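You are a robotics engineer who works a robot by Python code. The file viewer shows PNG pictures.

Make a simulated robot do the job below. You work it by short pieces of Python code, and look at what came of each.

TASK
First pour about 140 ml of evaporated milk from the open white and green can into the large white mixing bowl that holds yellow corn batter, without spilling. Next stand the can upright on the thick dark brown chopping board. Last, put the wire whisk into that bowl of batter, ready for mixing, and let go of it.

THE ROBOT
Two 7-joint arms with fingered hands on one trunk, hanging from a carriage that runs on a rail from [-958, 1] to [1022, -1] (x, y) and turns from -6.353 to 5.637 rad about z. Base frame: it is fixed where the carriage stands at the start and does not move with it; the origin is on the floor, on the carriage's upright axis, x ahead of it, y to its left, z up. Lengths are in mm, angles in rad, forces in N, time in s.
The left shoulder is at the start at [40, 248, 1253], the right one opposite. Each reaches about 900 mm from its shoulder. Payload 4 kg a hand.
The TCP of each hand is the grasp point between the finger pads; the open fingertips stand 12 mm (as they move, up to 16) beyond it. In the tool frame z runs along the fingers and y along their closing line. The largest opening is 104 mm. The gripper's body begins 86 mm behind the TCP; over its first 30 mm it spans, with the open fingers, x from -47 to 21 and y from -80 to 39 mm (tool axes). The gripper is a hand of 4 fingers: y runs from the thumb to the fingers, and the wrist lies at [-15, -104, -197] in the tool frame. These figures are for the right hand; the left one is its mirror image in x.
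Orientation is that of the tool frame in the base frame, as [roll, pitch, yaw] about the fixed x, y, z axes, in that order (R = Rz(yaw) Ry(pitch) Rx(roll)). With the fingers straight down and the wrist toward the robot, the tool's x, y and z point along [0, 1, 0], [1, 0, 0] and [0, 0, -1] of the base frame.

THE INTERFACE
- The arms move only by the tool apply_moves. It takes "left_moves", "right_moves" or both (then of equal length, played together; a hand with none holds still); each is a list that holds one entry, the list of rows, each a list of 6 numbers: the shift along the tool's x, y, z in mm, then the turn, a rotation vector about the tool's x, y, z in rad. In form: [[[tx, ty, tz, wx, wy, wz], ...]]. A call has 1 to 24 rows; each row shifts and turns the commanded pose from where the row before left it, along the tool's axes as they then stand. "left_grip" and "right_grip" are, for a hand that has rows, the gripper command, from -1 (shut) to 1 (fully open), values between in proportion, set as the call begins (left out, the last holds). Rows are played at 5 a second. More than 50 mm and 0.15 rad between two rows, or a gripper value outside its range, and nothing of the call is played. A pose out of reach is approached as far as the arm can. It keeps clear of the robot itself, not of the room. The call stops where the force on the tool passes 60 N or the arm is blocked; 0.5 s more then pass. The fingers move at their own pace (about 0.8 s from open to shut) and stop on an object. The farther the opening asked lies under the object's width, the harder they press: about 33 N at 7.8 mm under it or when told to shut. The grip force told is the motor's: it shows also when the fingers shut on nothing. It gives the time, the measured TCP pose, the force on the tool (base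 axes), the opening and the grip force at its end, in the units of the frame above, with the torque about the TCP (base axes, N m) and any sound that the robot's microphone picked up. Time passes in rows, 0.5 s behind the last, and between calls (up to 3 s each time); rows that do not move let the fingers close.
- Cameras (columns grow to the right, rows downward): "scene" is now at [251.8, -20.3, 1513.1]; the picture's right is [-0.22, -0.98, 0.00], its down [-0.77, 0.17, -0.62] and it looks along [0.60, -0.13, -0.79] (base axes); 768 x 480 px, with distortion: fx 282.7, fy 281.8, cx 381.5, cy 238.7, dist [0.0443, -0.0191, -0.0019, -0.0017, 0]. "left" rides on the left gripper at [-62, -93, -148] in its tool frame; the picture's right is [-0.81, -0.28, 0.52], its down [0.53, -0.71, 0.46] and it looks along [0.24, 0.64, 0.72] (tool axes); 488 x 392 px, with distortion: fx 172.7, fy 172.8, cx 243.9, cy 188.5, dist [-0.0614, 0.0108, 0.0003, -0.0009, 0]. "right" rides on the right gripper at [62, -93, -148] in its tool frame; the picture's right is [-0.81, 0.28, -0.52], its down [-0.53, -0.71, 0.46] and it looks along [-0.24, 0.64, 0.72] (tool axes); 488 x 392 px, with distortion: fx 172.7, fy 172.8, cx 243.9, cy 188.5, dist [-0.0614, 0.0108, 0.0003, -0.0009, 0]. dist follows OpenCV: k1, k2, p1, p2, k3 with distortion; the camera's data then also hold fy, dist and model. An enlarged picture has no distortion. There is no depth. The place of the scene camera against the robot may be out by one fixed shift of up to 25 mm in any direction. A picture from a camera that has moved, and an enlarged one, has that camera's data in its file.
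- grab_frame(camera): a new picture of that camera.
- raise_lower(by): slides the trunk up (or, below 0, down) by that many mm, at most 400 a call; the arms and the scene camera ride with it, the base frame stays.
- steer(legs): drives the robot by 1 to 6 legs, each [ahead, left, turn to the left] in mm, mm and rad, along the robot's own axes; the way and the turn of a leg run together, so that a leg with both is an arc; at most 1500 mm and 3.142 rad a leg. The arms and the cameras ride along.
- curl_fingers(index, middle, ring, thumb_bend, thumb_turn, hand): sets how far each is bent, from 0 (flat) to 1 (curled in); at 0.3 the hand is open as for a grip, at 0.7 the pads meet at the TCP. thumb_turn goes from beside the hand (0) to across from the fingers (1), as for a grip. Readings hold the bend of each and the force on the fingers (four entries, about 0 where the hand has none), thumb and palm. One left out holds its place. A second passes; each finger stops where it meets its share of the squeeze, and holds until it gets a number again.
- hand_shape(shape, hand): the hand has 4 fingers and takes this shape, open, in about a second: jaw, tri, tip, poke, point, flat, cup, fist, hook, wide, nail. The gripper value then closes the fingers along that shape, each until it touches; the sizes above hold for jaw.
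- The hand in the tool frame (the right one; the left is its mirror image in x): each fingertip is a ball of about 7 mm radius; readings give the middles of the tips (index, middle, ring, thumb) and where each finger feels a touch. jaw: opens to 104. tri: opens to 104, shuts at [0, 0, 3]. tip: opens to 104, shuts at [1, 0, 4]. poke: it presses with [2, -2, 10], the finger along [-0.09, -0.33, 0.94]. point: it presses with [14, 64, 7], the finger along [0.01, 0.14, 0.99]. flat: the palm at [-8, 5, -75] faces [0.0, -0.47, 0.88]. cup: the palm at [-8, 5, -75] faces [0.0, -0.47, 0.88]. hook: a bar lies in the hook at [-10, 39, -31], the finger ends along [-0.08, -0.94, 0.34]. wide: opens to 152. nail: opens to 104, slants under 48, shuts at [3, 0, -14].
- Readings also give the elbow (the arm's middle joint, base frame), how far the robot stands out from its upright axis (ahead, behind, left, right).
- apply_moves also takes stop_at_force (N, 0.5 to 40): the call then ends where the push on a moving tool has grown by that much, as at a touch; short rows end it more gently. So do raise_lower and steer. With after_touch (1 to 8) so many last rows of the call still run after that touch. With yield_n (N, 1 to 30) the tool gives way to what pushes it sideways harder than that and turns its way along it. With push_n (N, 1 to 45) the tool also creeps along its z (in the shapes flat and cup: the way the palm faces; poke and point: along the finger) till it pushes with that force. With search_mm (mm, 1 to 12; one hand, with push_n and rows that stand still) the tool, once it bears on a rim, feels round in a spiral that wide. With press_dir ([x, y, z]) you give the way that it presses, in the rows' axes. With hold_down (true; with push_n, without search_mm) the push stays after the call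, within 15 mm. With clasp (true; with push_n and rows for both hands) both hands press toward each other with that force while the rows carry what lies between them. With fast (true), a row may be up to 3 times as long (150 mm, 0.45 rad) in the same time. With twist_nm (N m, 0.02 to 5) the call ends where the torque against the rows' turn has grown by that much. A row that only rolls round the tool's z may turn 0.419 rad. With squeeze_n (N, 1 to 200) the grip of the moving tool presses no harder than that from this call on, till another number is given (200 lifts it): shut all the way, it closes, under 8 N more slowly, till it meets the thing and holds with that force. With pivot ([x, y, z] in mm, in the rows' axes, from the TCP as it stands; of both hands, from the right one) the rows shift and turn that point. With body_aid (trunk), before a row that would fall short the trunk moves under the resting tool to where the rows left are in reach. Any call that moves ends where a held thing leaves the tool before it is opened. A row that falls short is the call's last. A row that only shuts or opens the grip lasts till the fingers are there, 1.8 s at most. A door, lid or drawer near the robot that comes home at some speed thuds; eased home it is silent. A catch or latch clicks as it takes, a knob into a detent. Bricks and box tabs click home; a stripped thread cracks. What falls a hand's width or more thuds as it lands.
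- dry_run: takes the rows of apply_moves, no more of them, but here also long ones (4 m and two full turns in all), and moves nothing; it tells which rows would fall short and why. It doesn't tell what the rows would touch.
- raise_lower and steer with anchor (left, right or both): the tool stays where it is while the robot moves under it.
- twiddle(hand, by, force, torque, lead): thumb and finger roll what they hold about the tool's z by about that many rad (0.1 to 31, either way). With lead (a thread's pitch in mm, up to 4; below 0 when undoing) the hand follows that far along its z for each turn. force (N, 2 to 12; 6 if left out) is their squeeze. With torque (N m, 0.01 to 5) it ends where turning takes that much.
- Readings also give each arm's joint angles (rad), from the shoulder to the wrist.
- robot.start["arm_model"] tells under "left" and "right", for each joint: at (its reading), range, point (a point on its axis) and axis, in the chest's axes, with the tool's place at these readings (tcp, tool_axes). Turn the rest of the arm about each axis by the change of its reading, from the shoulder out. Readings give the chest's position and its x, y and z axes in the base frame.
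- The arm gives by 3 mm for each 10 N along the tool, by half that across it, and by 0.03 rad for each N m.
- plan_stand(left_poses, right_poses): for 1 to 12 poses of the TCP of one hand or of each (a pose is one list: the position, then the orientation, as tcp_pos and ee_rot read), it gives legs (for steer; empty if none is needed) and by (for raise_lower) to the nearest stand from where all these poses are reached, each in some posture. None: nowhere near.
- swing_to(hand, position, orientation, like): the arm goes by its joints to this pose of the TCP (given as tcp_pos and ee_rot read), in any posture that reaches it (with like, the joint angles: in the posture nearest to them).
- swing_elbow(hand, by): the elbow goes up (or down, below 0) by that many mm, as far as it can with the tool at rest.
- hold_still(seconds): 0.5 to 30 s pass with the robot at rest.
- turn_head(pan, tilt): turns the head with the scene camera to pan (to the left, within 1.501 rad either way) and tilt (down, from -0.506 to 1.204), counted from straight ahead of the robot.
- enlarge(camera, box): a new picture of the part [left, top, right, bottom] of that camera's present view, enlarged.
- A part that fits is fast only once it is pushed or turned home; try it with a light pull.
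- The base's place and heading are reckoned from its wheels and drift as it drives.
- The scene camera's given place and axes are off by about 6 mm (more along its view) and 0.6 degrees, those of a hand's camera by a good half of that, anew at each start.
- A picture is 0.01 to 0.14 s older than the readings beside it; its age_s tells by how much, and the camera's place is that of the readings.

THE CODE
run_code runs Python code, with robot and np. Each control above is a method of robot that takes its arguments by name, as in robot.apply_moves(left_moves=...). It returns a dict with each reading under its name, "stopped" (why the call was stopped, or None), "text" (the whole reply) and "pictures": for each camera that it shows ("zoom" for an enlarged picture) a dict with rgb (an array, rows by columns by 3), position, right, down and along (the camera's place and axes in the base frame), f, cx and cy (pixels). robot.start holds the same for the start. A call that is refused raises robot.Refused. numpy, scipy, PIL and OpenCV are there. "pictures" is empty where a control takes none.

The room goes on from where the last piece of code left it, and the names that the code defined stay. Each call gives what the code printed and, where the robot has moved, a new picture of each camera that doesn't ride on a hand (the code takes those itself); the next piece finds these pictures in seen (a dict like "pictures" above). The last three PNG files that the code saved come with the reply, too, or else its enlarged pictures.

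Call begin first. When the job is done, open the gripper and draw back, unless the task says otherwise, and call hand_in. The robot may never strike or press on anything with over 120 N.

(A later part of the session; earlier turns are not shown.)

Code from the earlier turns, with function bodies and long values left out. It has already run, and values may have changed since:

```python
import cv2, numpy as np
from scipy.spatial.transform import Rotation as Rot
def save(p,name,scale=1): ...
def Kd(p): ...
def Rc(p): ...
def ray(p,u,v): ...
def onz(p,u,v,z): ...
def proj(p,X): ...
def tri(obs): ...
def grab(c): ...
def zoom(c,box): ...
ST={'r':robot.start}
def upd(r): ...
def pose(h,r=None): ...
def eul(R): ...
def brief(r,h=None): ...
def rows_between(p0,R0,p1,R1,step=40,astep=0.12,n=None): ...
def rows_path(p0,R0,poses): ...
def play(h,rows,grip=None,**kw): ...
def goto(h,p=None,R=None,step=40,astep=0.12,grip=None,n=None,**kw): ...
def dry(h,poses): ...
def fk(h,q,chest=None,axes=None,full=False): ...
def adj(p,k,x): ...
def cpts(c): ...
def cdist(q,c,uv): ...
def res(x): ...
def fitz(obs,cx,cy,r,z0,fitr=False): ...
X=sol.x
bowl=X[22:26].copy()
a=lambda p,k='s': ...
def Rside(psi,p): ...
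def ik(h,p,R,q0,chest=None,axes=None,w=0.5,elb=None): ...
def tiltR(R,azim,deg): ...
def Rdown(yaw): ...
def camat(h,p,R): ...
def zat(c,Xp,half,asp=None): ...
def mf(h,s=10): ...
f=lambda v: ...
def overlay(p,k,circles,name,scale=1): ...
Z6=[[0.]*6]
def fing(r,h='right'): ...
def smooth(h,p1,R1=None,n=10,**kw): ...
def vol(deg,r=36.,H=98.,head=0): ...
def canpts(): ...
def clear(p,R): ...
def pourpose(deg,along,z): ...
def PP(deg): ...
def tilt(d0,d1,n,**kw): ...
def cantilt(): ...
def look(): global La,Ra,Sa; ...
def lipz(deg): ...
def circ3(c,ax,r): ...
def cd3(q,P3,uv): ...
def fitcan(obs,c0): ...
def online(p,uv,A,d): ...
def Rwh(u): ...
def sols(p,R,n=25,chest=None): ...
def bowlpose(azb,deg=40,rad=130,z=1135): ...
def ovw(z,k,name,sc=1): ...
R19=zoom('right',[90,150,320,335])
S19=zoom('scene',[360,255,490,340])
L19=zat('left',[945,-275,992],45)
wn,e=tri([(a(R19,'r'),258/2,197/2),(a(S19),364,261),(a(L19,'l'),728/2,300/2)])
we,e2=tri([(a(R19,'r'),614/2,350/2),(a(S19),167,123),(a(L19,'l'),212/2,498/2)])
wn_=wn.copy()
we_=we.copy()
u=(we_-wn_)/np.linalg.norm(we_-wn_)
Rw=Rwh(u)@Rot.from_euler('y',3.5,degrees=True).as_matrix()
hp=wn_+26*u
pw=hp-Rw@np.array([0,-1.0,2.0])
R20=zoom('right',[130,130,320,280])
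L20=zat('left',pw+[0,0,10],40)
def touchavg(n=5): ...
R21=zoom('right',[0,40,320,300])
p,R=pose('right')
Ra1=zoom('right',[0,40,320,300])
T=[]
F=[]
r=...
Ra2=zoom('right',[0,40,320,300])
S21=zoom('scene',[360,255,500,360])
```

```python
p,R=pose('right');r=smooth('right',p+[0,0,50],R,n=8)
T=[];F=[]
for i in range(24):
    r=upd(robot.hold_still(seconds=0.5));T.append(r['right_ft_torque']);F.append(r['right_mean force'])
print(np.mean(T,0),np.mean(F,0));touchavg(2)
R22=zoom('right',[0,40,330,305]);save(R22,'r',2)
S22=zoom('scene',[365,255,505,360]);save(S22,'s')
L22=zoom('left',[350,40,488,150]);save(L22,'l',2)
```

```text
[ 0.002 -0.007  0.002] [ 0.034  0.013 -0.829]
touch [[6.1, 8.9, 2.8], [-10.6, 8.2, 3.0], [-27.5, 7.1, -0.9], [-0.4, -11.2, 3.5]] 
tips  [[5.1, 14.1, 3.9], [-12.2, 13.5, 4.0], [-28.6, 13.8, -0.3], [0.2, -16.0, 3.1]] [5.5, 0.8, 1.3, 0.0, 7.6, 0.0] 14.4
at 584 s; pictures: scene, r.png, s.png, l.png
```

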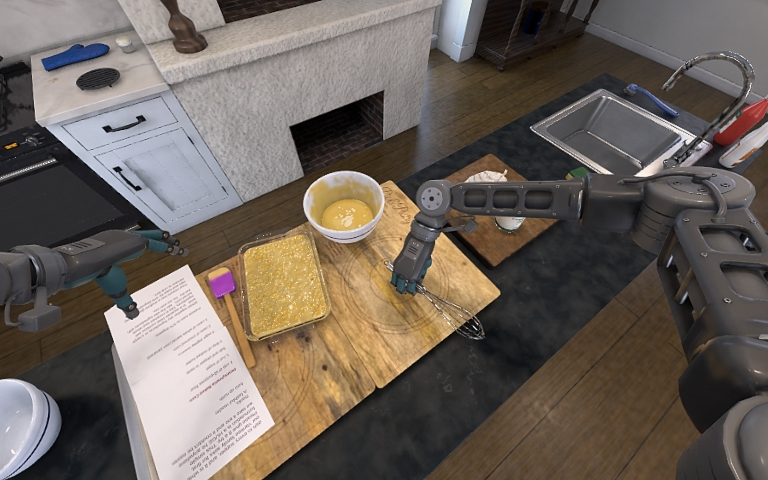

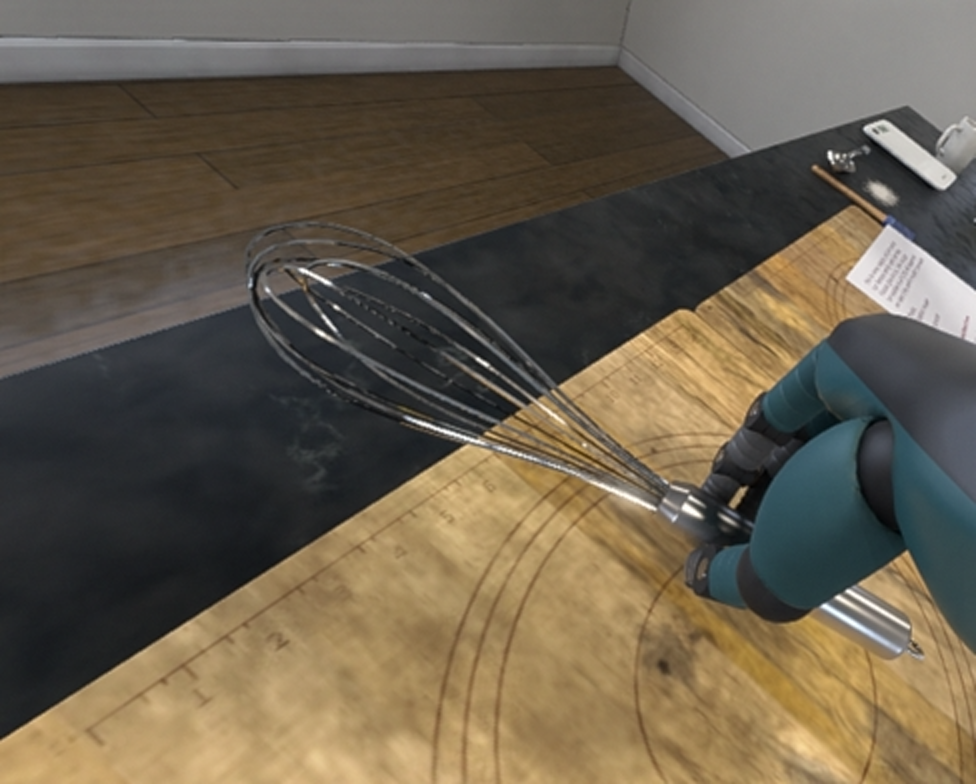

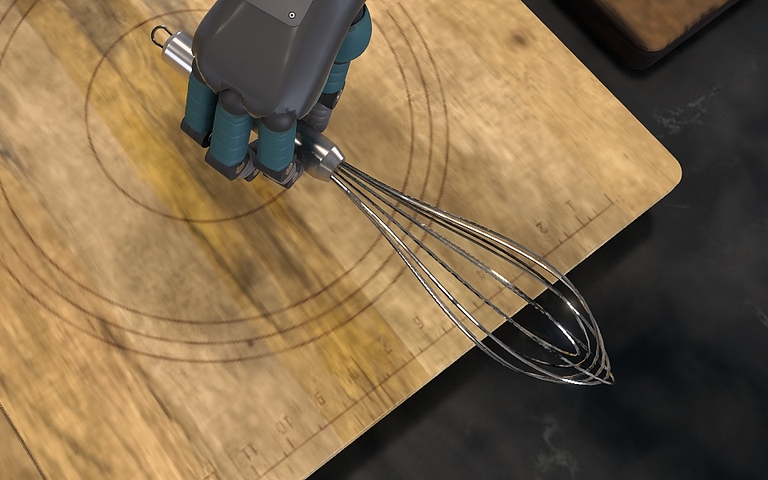

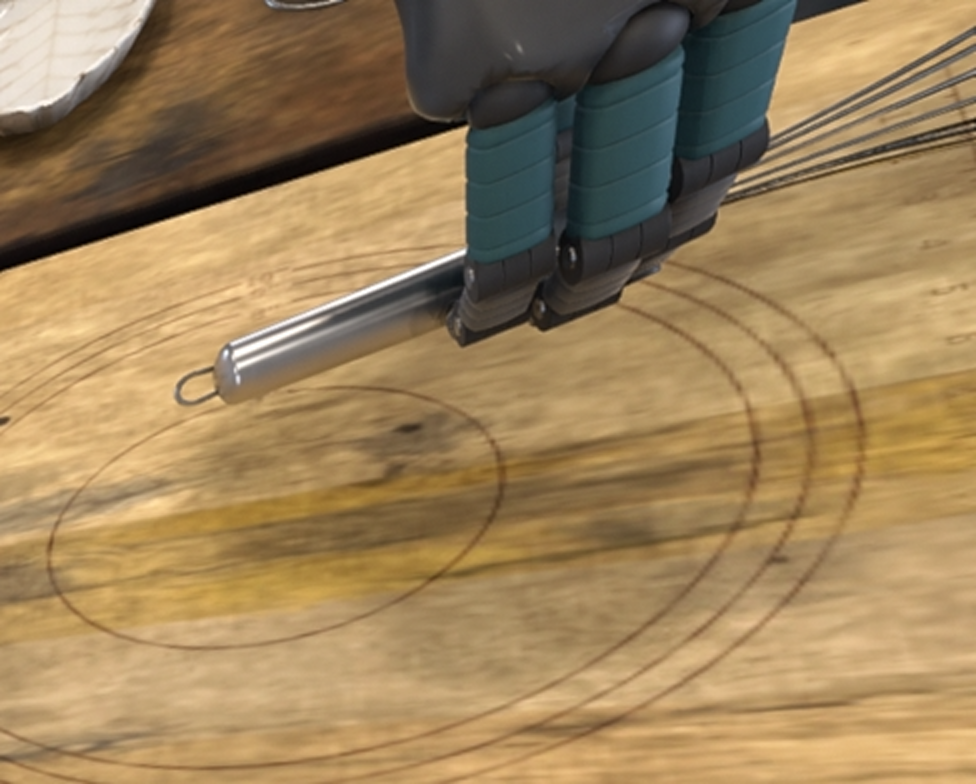

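```python
p,R=pose('right')
n5,e=tri([(a(R22,'r'),664/2,499/2),(a(S22),337,169)]);e5,e2=tri([(a(R22,'r'),905/2,645/2),(a(S22),171,45),(a(L22,'l'),224/2,375/2)]);t5,e3=tri([(a(R22,'r'),272/2,255/2),(a(S22),612,382)])
nt,et,tt=[R.T@(x-p) for x in (n5,e5,t5)];print(nt,e,et,e2,tt,e3)
wd=(tt-et)/np.linalg.norm(tt-et);h0=et+wd*(-et[0]/wd[0]);Lt=np.linalg.norm(tt-h0);print(wd,h0,Lt,(nt-et)/np.linalg.norm(nt-et))
for uv in [(400,200),(393,235),(470,230),(435,298),(540,260),(485,348),(580,296),(540,378),(603,345),(585,384)]: print(np.round(online(a(S22),uv,p+R@h0,R@wd),1),end=' ')
zt=np.array([0,0,1.]);zt-=wd*(wd@zt);zt/=np.linalg.norm(zt);Mw=np.c_[wd,np.cross(zt,wd),zt]
def whpose(azb,deg,tip_rad,tip_z):
    ub=np.array([np.cos(np.radians(azb)),np.sin(np.radians(azb)),0]);u2=ub*np.cos(np.radians(deg))+np.array([0,0,np.sin(np.radians(deg))])
    R=Rwh(u2)@Mw.T;tip=np.r_[bowl[:2],tip_z]+tip_rad*ub;return tip+u2*Lt-R@h0,R
AZB=-75
pA,RA=whpose(AZB,40,-45,1135);print(pA)
dry('right',[(np.r_[p[:2],1255],R),(pA,RA),whpose(AZB,40,-45,1010),whpose(AZB,36,-60,992)])
```

```text
[25.757  0.896  6.135] [0.24494671728855855, 0.24494671728862166] [-87.92   -7.028  -7.365] [2.4471840862788894, 3.041918751022008, 1.352814429775985] [185.884  13.261  20.841] [0.8164398379430301, 0.8164398379430158]
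[0.992 0.074 0.102] [ 0.    -0.513  1.692] 187.37491252633953 [0.991 0.069 0.118]
[60.9  7.1] [68.5  9.1] [96.6 16.7] [102.7  20.6] [130.9  25.8] [134.8  24.4] [154.8  23.6] [162.2  19.1] [175.5  11.7] [179.3   8. ] [1245.348 -361.277 1256.821]
every row is in reach
right fingertips at the last pose, as now bent (base frame): [[1256.0, -347.0, 1098.0], [1261.0, -362.0, 1107.0], [1264.0, -373.0, 1118.0], [1229.0, -361.0, 1103.0]]
at 584 s; pictures: scene
```

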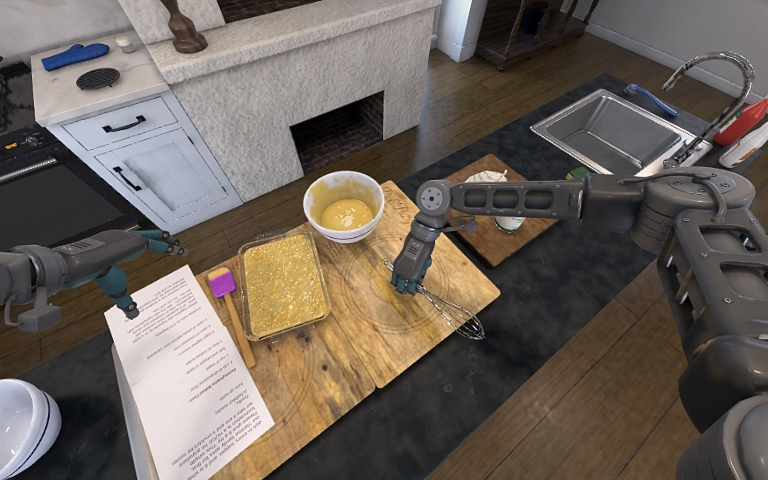

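```python
p,R=pose('right')
r=smooth('right',np.r_[p[0]+30,p[1],1225],R,n=12)
r=smooth('right',pA,RA,n=32);brief(r,'right');fing(r)
def wpts():
    p,R=pose('right');return np.array([p+R@(h0+wd*s) for s in np.r_[np.linspace(-88,Lt,12)]])
def wlook():
    global Sx,Lx,Rx
    P=wpts();print('tip',P[-1].round(1),'radial',np.linalg.norm(P[-1,:2]-bowl[:2]).round(1))
    Sx=zoom('scene',[280,130,460,250]);Lx=zat('left',[bowl[0],bowl[1]-40,1110],60);Rx=zoom('right',[0,40,330,305])
    for z,k,n,sc in ((Sx,'s','s',1),(Lx,'l','l',1.6),(Rx,'r','r',1.6)):
        im=cv2.resize(z['rgb'],None,fx=sc,fy=sc,interpolation=cv2.INTER_CUBIC)
        for uu in proj(adj(z,k,X),P): cv2.circle(im,(int(round(uu[0]*sc)),int(round(uu[1]*sc))),2,(255,0,0),-1)
        for uu in proj(adj(z,k,X),cpts(bowl)[::20]): cv2.circle(im,(int(round(uu[0]*sc)),int(round(uu[1]*sc))),1,(0,200,0),-1)
        save(im,n)
wlook()
```

```text
t 593.5 stopped None base [514.4, -1.9, -0.004] chest [518.0, -0.2, 1455.4]
  right [1244.8, -360.4, 1257.7] [-3.088, 0.601, 1.925] F [0.6, 0.6, -0.8] T [0.01, 0.0, -0.01] w 14.7 ff 8.0 
     q [1.562, 0.784, -1.618, 1.344, 0.864, -1.061, 0.225] elb [806.2, -456.0, 1452.4]
{'right_width': 14.7, 'right_finger_force': 8.0, 'right_bend': [0.65, 0.65, 0.66, 0.63, 1.0], 'right_finger forces': [5.1, 1.1, 1.2, 0.0, 7.4, 0.0], 'right_fingertips': [[6.2, 13.1, 4.5], [-10.5, 13.3, 4.0], [-28.2, 11.6, -0.1], [0.3, -16.3, 2.6]], 'right_touch': [[5.7, 9.1, 2.7], [-9.9, 7.6, 3.5], [-27.6, 6.7, -0.8], [-0.1, -10.9, 2.0]]}
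tip [1207.2 -223.8 1134.8] radial 45.1
at 594 s; pictures: scene, s.png, l.png, r.png
```

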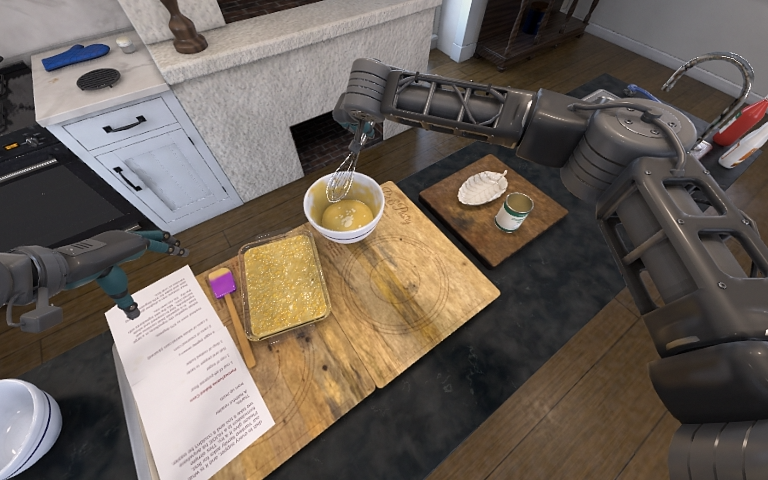

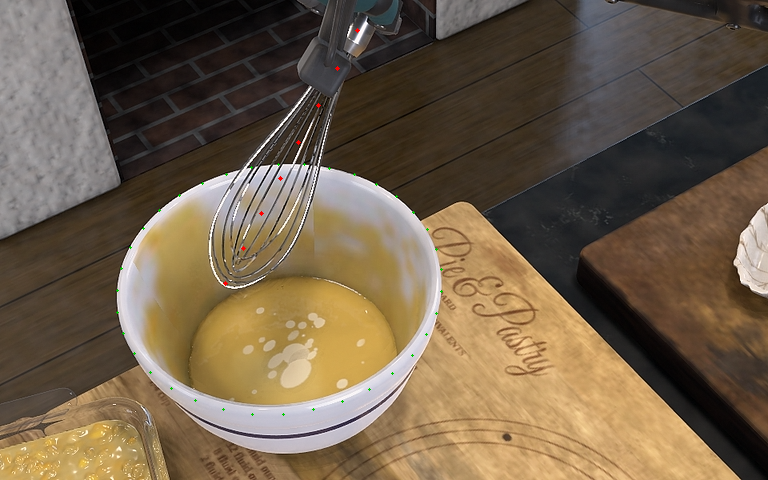

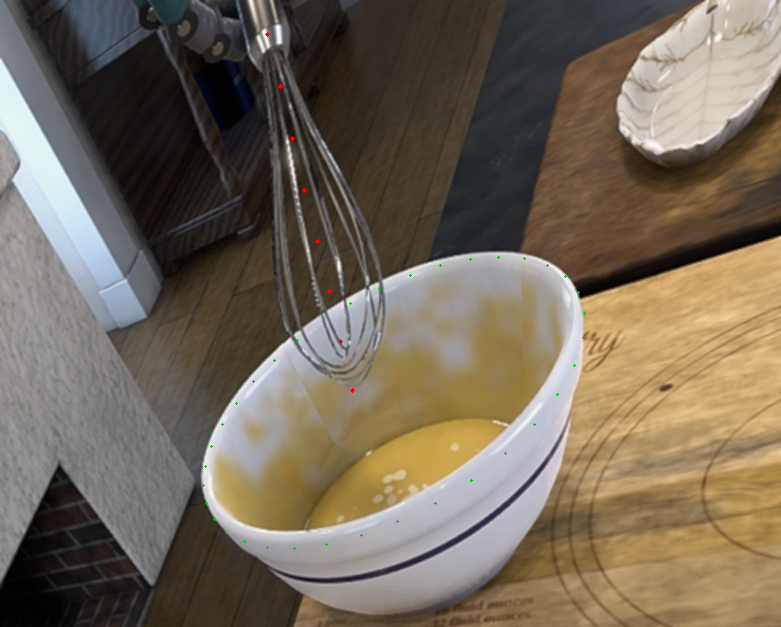

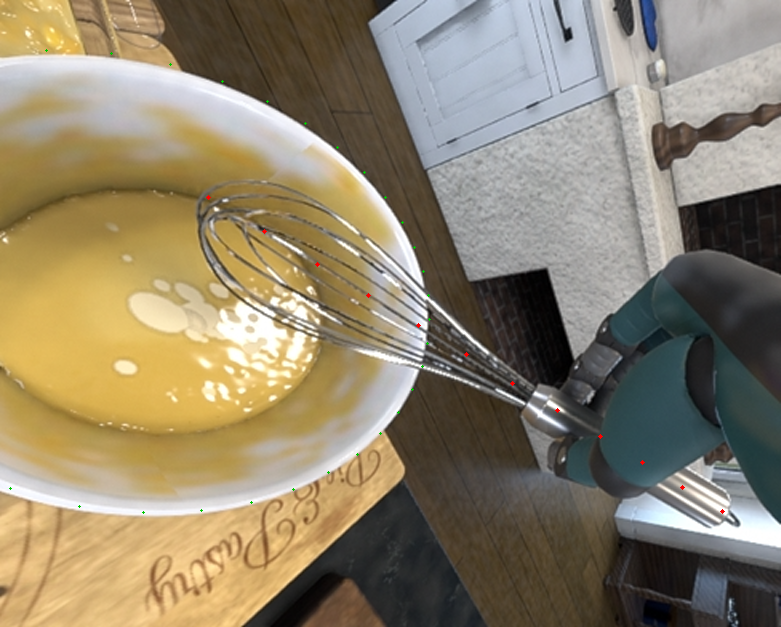

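```python
r=smooth('right',*whpose(AZB,43,-45,1025),n=14,stop_at_force=3);brief(r,'right')
r=smooth('right',*whpose(AZB,42,-47,995),n=12,stop_at_force=2.5);brief(r,'right');fing(r)
print(mf('right',2));wlook()
```

```text
t 598.5 stopped None base [514.4, -1.9, -0.004] chest [517.2, -0.8, 1454.2]
  right [1244.9, -355.0, 1154.3] [-3.084, 0.645, 1.922] F [0.1, 0.6, -0.4] T [0.0, -0.02, -0.01] w 15.2 ff 7.9 
     q [1.415, 0.726, -1.684, 1.286, 0.675, -0.955, 0.393] elb [815.3, -439.1, 1408.9]
t 601.4 stopped None base [514.4, -1.9, -0.004] chest [517.2, -0.7, 1454.2]
  right [1242.9, -355.0, 1122.8] [-3.094, 0.628, 1.921] F [-0.9, 0.3, -1.2] T [0.0, -0.01, 0.01] w 15.3 ff 8.0 
     q [1.381, 0.71, -1.716, 1.253, 0.651, -0.894, 0.44] elb [814.7, -439.7, 1398.1]
{'right_width': 15.3, 'right_finger_force': 8.0, 'right_bend': [0.65, 0.65, 0.66, 0.63, 1.0], 'right_finger forces': [5.2, 0.7, 1.4, 0.0, 7.3, 0.0], 'right_fingertips': [[6.2, 13.1, 4.5], [-10.8, 14.6, 3.3], [-28.2, 13.6, 0.4], [0.3, -16.3, 2.6]], 'right_touch': [[6.2, 8.9, 3.1], [-10.2, 7.9, 2.6], [-27.2, 7.3, -1.8], [0.1, -11.3, 2.9]]}
[ 0.11 -0.07 -0.51]
tip [1206.9 -222.3  996. ] radial 46.7
at 604 s; pictures: scene, s.png, l.png, r.png
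```

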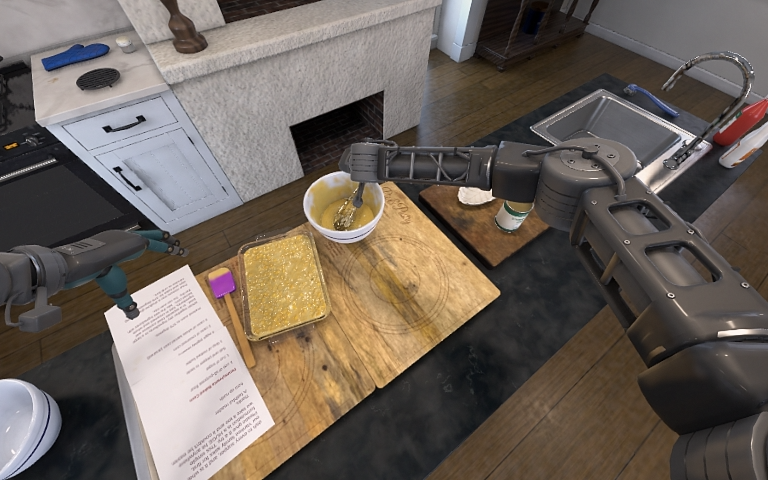

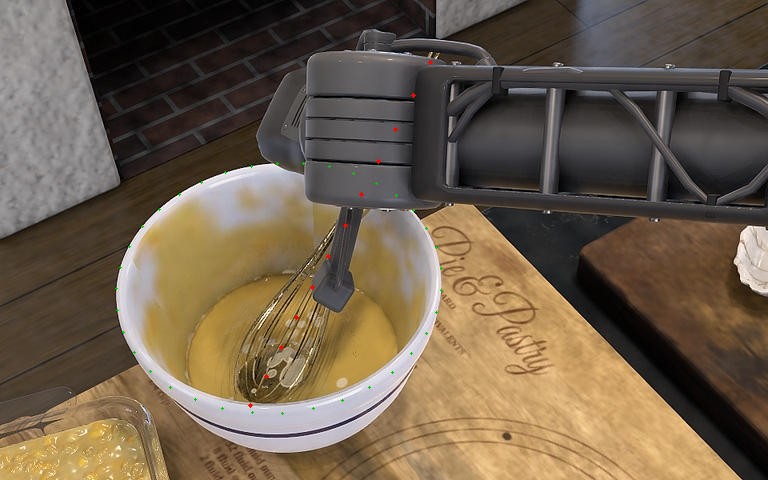

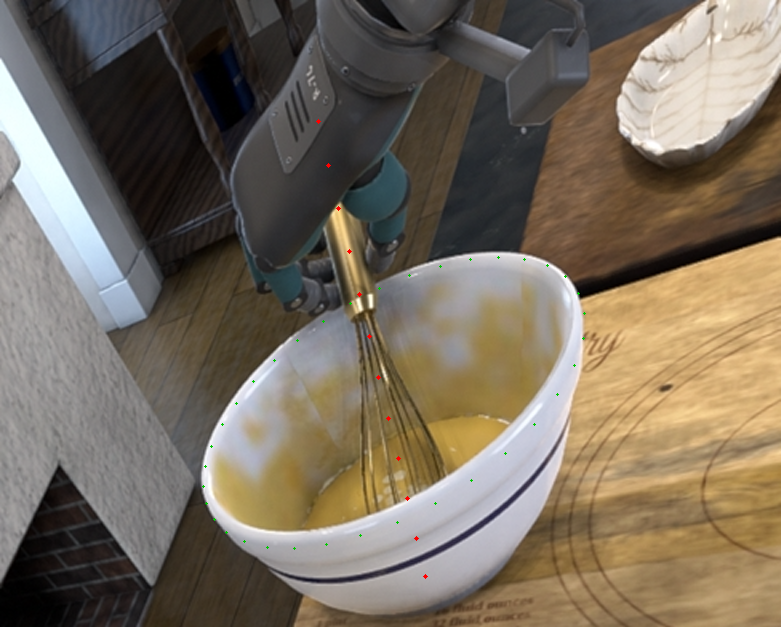

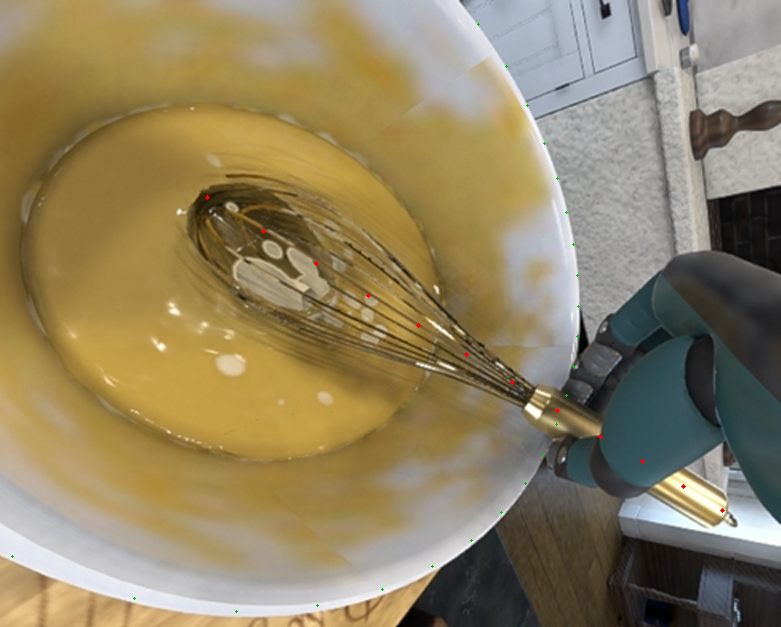

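```python
def ft(n=16):
    T=[];F=[]
    for i in range(n):
        r=upd(robot.hold_still(seconds=0.5));T.append(r['right_ft_torque']);F.append(r['right_mean force'])
    print('F',np.mean(F,0),'T',np.mean(T,0))
ft(20)
Rprev=Rx
r=smooth('right',*whpose(AZB,40.5,-53,989),n=10,stop_at_force=2);brief(r,'right');fing(r)
ft(16);wlook()
save(np.hstack([Rprev['rgb'],Rx['rgb']]),'s')
```

```text
F [-0.002  0.006 -0.603] T [ 0.019 -0.     0.002]
t 620.3 stopped None base [514.4, -1.9, -0.004] chest [517.2, -0.8, 1454.2]
  right [1242.8, -354.0, 1110.5] [-3.094, 0.601, 1.921] F [1.1, -0.2, -0.1] T [0.01, 0.0, -0.01] w 14.2 ff 8.0 
     q [1.36, 0.702, -1.707, 1.229, 0.668, -0.867, 0.438] elb [813.7, -437.4, 1394.0]
{'right_width': 14.2, 'right_finger_force': 8.0, 'right_bend': [0.65, 0.64, 0.66, 0.64, 1.0], 'right_finger forces': [4.8, 0.6, 1.6, 0.1, 6.9, 0.0], 'right_fingertips': [[6.2, 13.7, 4.8], [-10.8, 14.3, 4.0], [-27.6, 13.4, -1.0], [1.2, -16.8, 2.7]], 'right_touch': [[6.9, 9.4, 3.0], [-10.8, 7.6, 3.7], [-26.9, 6.8, -1.4], [0.5, -10.3, 3.6]]}
F [ 0.106  0.024 -0.478] T [ 0.033  0.014 -0.005]
tip [1205.9 -217.1  987.6] radial 51.9
at 629 s; pictures: scene, l.png, r.png, s.png
```

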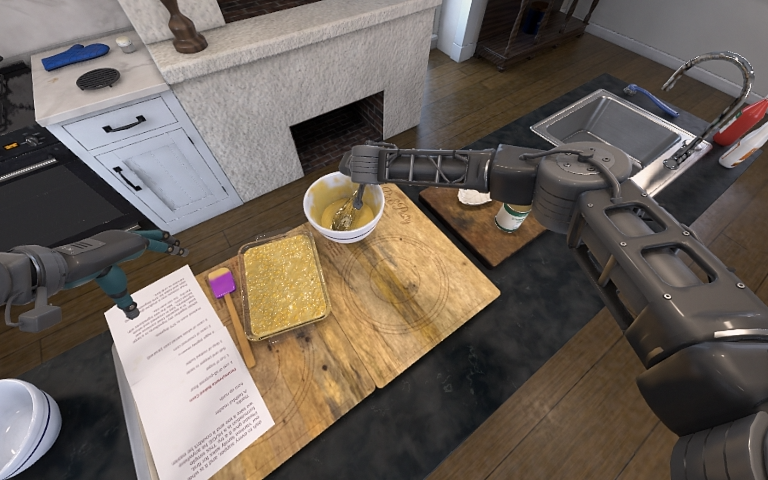

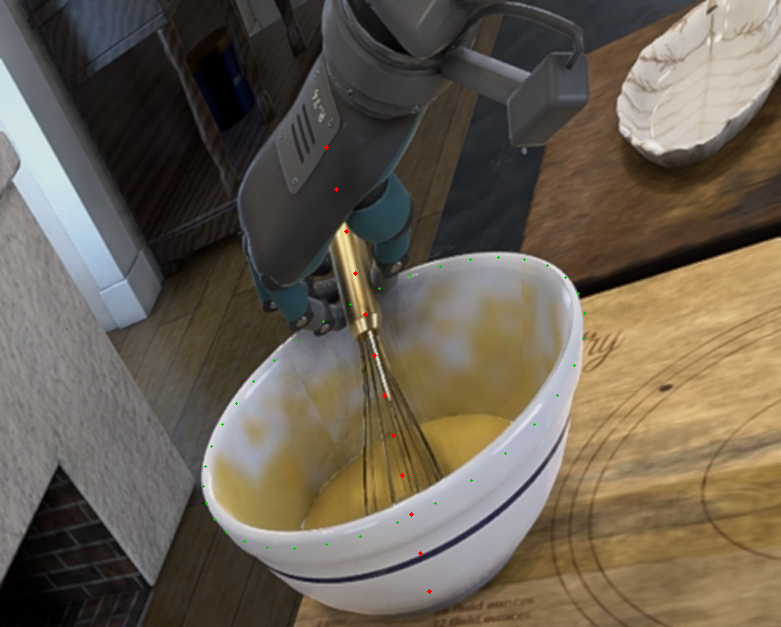

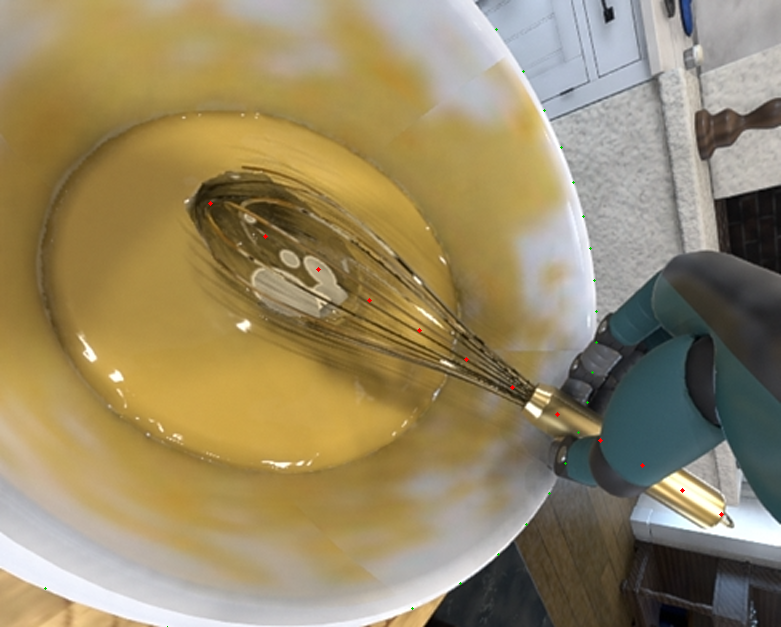

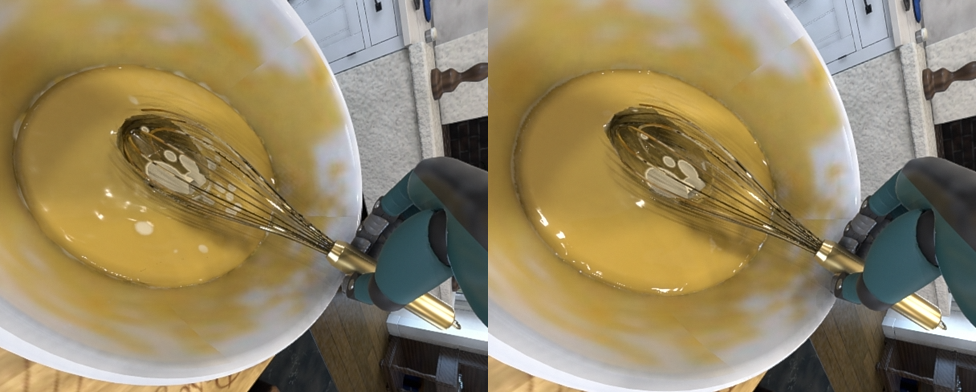

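```python
r=smooth('right',*whpose(AZB,37.5,-60,993),n=8,stop_at_force=2);brief(r,'right');fing(r)
ft(12);P=wpts();print('tip',P[-1].round(1),np.linalg.norm(P[-1,:2]-bowl[:2]).round(1))
if not r['stopped']:
    r=smooth('right',*whpose(AZB,35.5,-67,998),n=8,stop_at_force=2);brief(r,'right');fing(r)
    ft(12)
wlook()
save(zat('left',pose('right')[0],25),'s',1.6)
```

```text
t 630.5 stopped None base [514.4, -1.9, -0.004] chest [517.2, -0.8, 1454.2]
  right [1243.1, -351.1, 1108.5] [-3.095, 0.555, 1.92] F [0.7, -0.4, -0.4] T [0.05, 0.03, 0.03] w 14.3 ff 8.0 
     q [1.358, 0.707, -1.691, 1.218, 0.721, -0.846, 0.41] elb [815.9, -438.4, 1392.5]
{'right_width': 14.3, 'right_finger_force': 8.0, 'right_bend': [0.65, 0.65, 0.66, 0.64, 1.0], 'right_finger forces': [4.7, 0.9, 1.6, 0.1, 7.2, 0.0], 'right_fingertips': [[6.2, 13.7, 4.8], [-10.8, 14.3, 4.0], [-28.2, 13.3, -0.1], [-0.2, -17.3, 2.7]], 'right_touch': [[6.4, 9.2, 2.3], [-10.5, 8.2, 3.0], [-26.4, 6.7, -0.8], [0.5, -11.0, 2.8]]}
F [ 0.053 -0.079 -0.544] T [0.003 0.006 0.003]
tip [1204.5 -208.6  992. ] 60.5
STOPPED stopped in row 8 (right hand): the force on the tool changed by as much as was asked; the commanded pose now lies on the row's line, as far along as the tool got
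t 639.4 stopped stopped in row 8 (right hand): the force on the tool changed by as much as was asked; the commanded pose now lies on the row's line, as far along as the tool got base [514.4, -1.9, -0.004] chest [517.2, -0.9, 1454.2]
  right [1241.8, -350.6, 1109.5] [-3.096, 0.517, 1.92] F [-0.4, -0.5, -0.3] T [0.0, 0.05, 0.0] w 14.7 ff 8.5 
     q [1.354, 0.714, -1.677, 1.213, 0.764, -0.829, 0.387] elb [813.5, -439.2, 1394.3]
{'right_width': 14.7, 'right_finger_force': 8.5, 'right_bend': [0.65, 0.65, 0.66, 0.64, 1.0], 'right_finger forces': [4.7, 1.2, 1.2, 0.0, 7.2, 0.0], 'right_fingertips': [[6.2, 14.0, 3.8], [-10.8, 14.3, 4.0], [-28.2, 13.3, -0.1], [-0.2, -17.7, 2.6]], 'right_touch': [[7.1, 9.3, 2.5], [-11.2, 8.2, 2.1], [-27.8, 6.8, -0.8], [-0.3, -11.3, 3.4]]}
F [ 0.153 -0.87  -0.117] T [-0.002  0.001 -0.003]
tip [1202.2 -204.2  999.1] radial 65.3
at 645 s; pictures: scene, l.png, r.png, s.png
```

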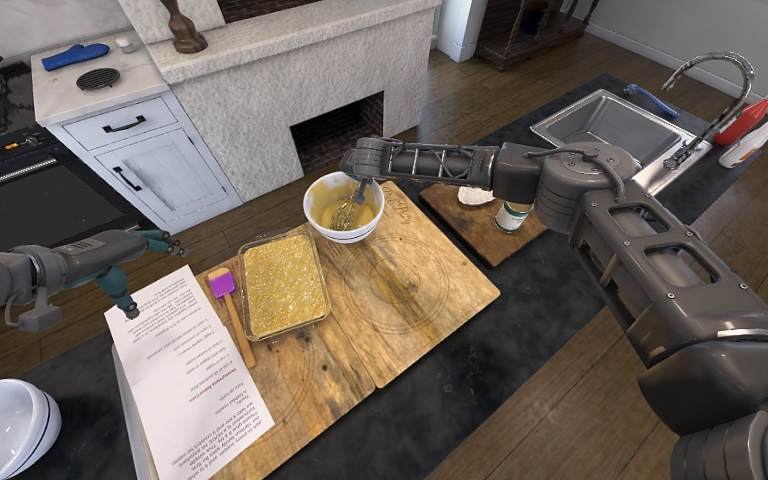

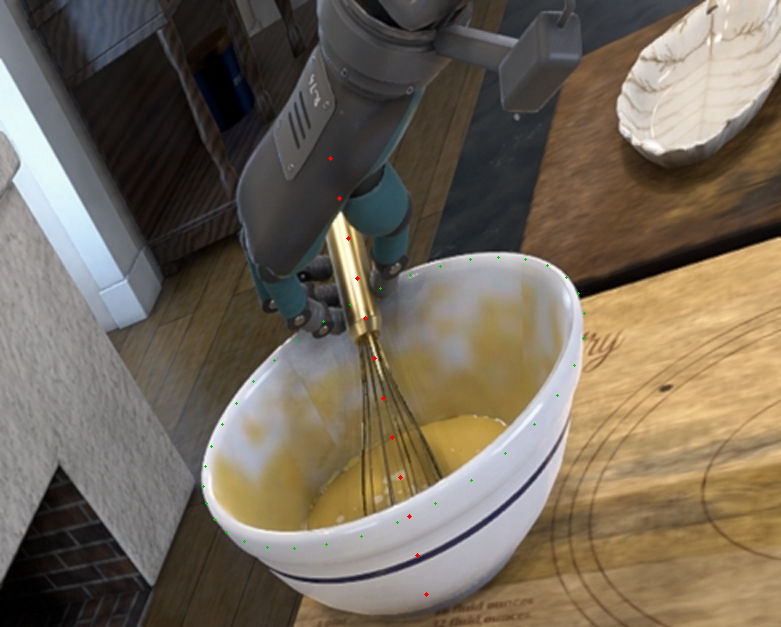

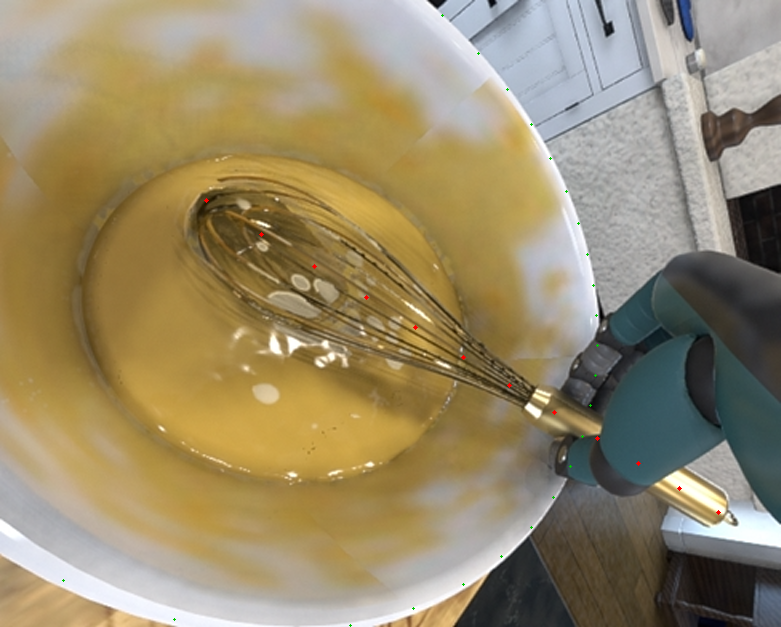

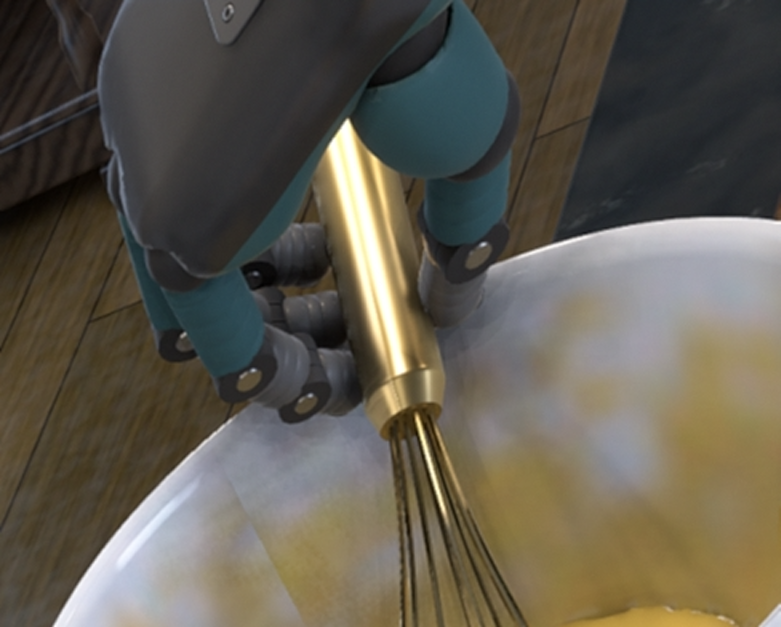

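```python
p,R=pose('right');tip=p+R@(h0+wd*Lt);w=R@wd
axr=np.cross(w,[0,0,1]);axr/=np.linalg.norm(axr)   # + turns head direction upward = handle down about the tip
ps=[]
for d in np.linspace(0,3.2,15)[1:]:
    Q=Rot.from_rotvec(axr*np.radians(d)).as_matrix();ps.append((tip+Q@(p-tip),Q@R))
print(ps[-1][0]-p)
r=play('right',rows_path(p,R,ps),stop_at_force=1.5);brief(r,'right');fing(r)
ft(10);fing(ST['r']);wlook()
save(zat('left',pose('right')[0],25),'s',1.6)
```

```text
[ 1.53  -5.729 -8.631]
STOPPED stopped in row 7 (right hand): the force on the tool changed by as much as was asked; the commanded pose now lies on the row's line, as far along as the tool got
t 647.4 stopped stopped in row 7 (right hand): the force on the tool changed by as much as was asked; the commanded pose now lies on the row's line, as far along as the tool got base [514.4, -1.9, -0.004] chest [517.2, -0.8, 1454.2]
  right [1242.6, -351.5, 1107.2] [-3.103, 0.494, 1.916] F [-1.1, 0.7, 0.0] T [0.0, -0.02, 0.0] w 14.2 ff 8.0 
     q [1.347, 0.719, -1.669, 1.201, 0.791, -0.81, 0.37] elb [811.6, -441.5, 1393.3]
{'right_width': 14.2, 'right_finger_force': 8.0, 'right_bend': [0.65, 0.65, 0.65, 0.64, 1.0], 'right_finger forces': [4.8, 2.9, 1.0, 0.0, 7.6, 0.0], 'right_fingertips': [[6.2, 14.0, 3.8], [-10.8, 14.3, 4.0], [-28.2, 13.3, -0.1], [0.0, -16.2, 2.9]], 'right_touch': [[6.9, 9.0, 3.3], [-11.0, 9.3, 5.5], [-28.3, 8.1, -0.7], [0.1, -11.7, 3.5]]}
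F [-0.53   0.283  0.57 ] T [ 0.006 -0.005  0.009]
{'right_mean force': [-0.55, 0.27, 0.38], 'right_width': 13.7, 'right_finger_force': 8.2, 'right_bend': [0.65, 0.65, 0.66, 0.64, 1.0], 'right_finger forces': [4.6, 3.0, 1.4, 0.1, 7.8, 0.0], 'right_fingertips': [[6.2, 14.0, 3.8], [-10.8, 14.3, 4.0], [-26.9, 12.9, 0.1], [0.0, -16.2, 2.9]], 'right_touch': [[7.3, 10.1, 3.1], [-11.3, 10.3, 6.7], [-26.6, 8.3, -0.2], [0.6, -11.0, 3.0]]}
tip [1202.  -203.1 1000.2] radial 66.4
at 653 s; pictures: scene, l.png, r.png, s.png
```

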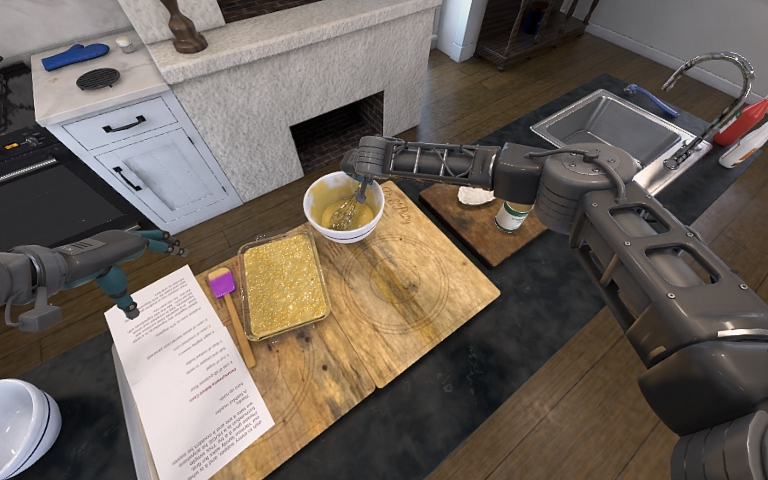

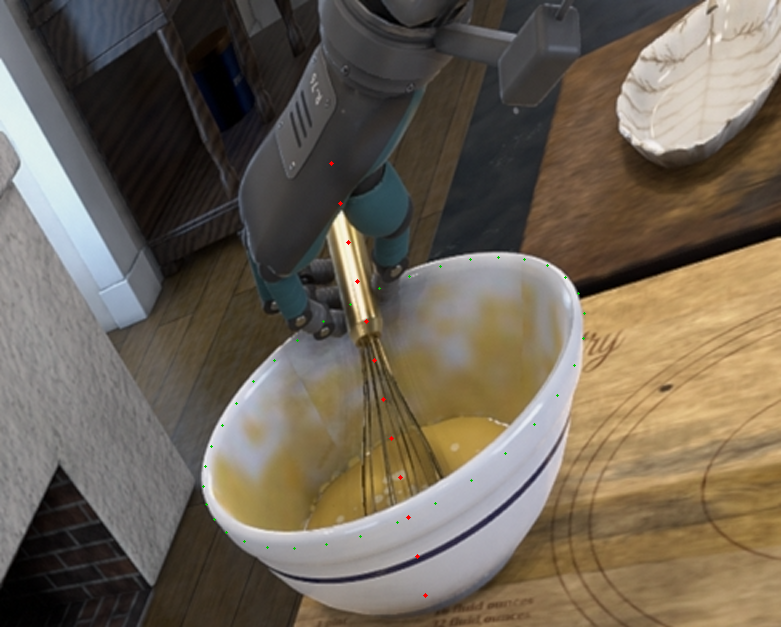

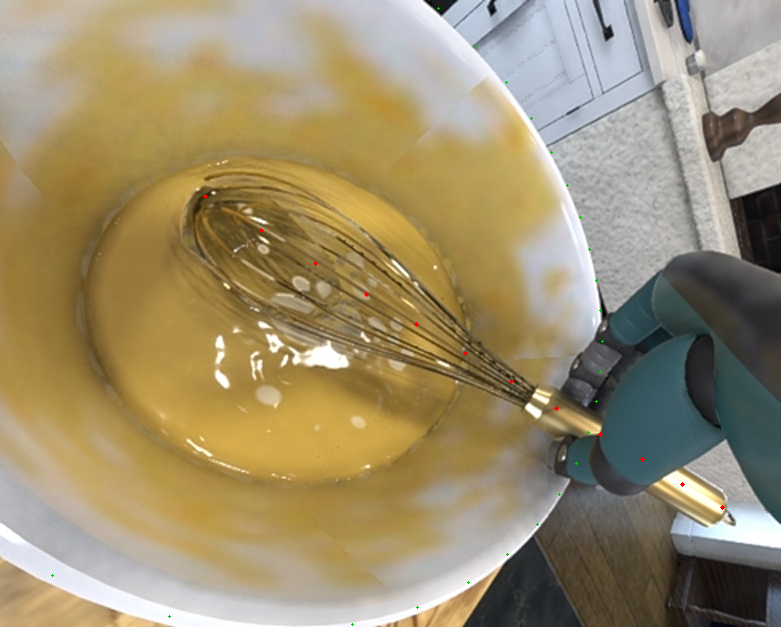

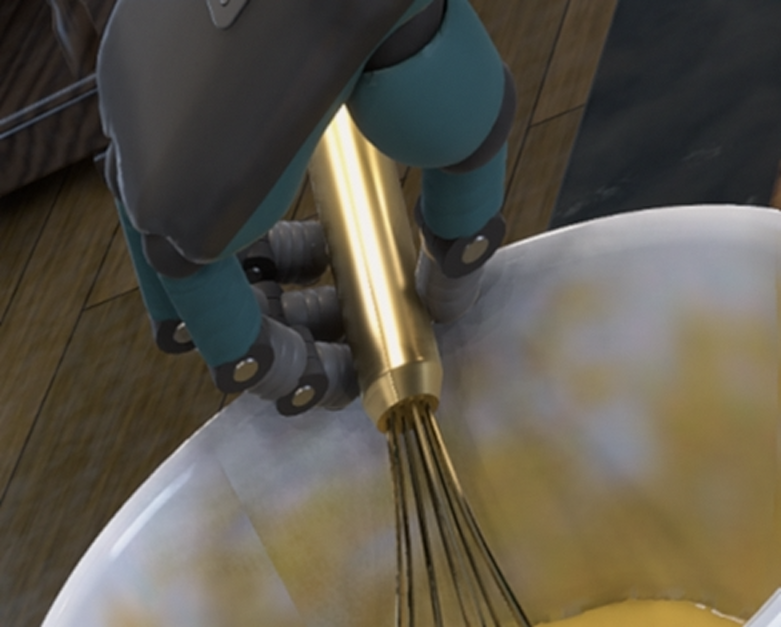

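```python
r=play('right',[[0,0,-0.6,0,0,0]]*2);fing(r)
r=play('right',Z6*5,grip=-1,squeeze_n=2.5);fing(r)
for g in (-0.64,-0.56,-0.48):
    r=play('right',Z6*3,grip=g);print(g,r['right_width'],r['right_finger forces'],r.get('right_touch'),[r[k] for k in r if 'sound' in k])
Ry=zoom('right',[0,40,330,305])
print(mf('right',4));fing(ST['r']);wlook()
save(np.hstack([Ry['rgb'],Rx['rgb']]),'s')
```

```text
{'right_width': 13.6, 'right_finger_force': 7.8, 'right_bend': [0.65, 0.64, 0.66, 0.64, 1.0], 'right_finger forces': [5.1, 0.9, 1.5, 0.1, 7.5, 0.1], 'right_fingertips': [[6.2, 14.0, 3.8], [-10.8, 14.3, 4.0], [-26.9, 12.9, 0.1], [0.0, -16.2, 2.9]], 'right_touch': [[7.2, 9.0, 2.7], [-11.2, 8.1, 3.5], [-27.7, 8.1, -0.3], [-0.4, -11.3, 2.7]]}
{'right_mean force': [0.04, -0.33, -0.53], 'right_width': 12.5, 'right_finger_force': 2.8, 'right_bend': [0.64, 0.64, 0.65, 0.65, 1.0], 'right_finger forces': [2.3, 0.9, 0.1, 0.1, 3.2, 0.0], 'right_fingertips': [[5.5, 15.5, 3.6], [-11.1, 14.0, 5.1], [-28.0, 14.1, 0.4], [0.6, -16.4, 3.9]], 'right_touch': [[6.1, 8.4, 3.6], [-11.2, 8.0, 4.1], None, [0.3, -10.8, 3.0]]}
-0.64 17.6 [0.0, 0.0, 0.0, 0.0, 0.2, 0.0] None []
-0.56 19.7 [0.0, 0.1, 0.1, 0.1, 0.0, 0.0] None []
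-0.48 23.3 [0.0, 0.0, 0.0, 0.1, 0.0, 0.0] None []
[-0.09  0.08  0.06]
{'right_mean force': [-0.09, 0.08, 0.06], 'right_width': 23.3, 'right_finger_force': 0.1, 'right_bend': [0.59, 0.6, 0.59, 0.62, 1.0], 'right_finger forces': [0.1, 0.1, 0.1, 0.0, 0.0, 0.0], 'right_fingertips': [[6.5, 20.9, 4.2], [-11.1, 20.0, 4.3], [-28.3, 20.4, 0.2], [-0.2, -21.3, 3.7]]}
tip [1200.2 -202.  1001.2] radial 68.0
at 662 s; pictures: scene, l.png, r.png, s.png
```

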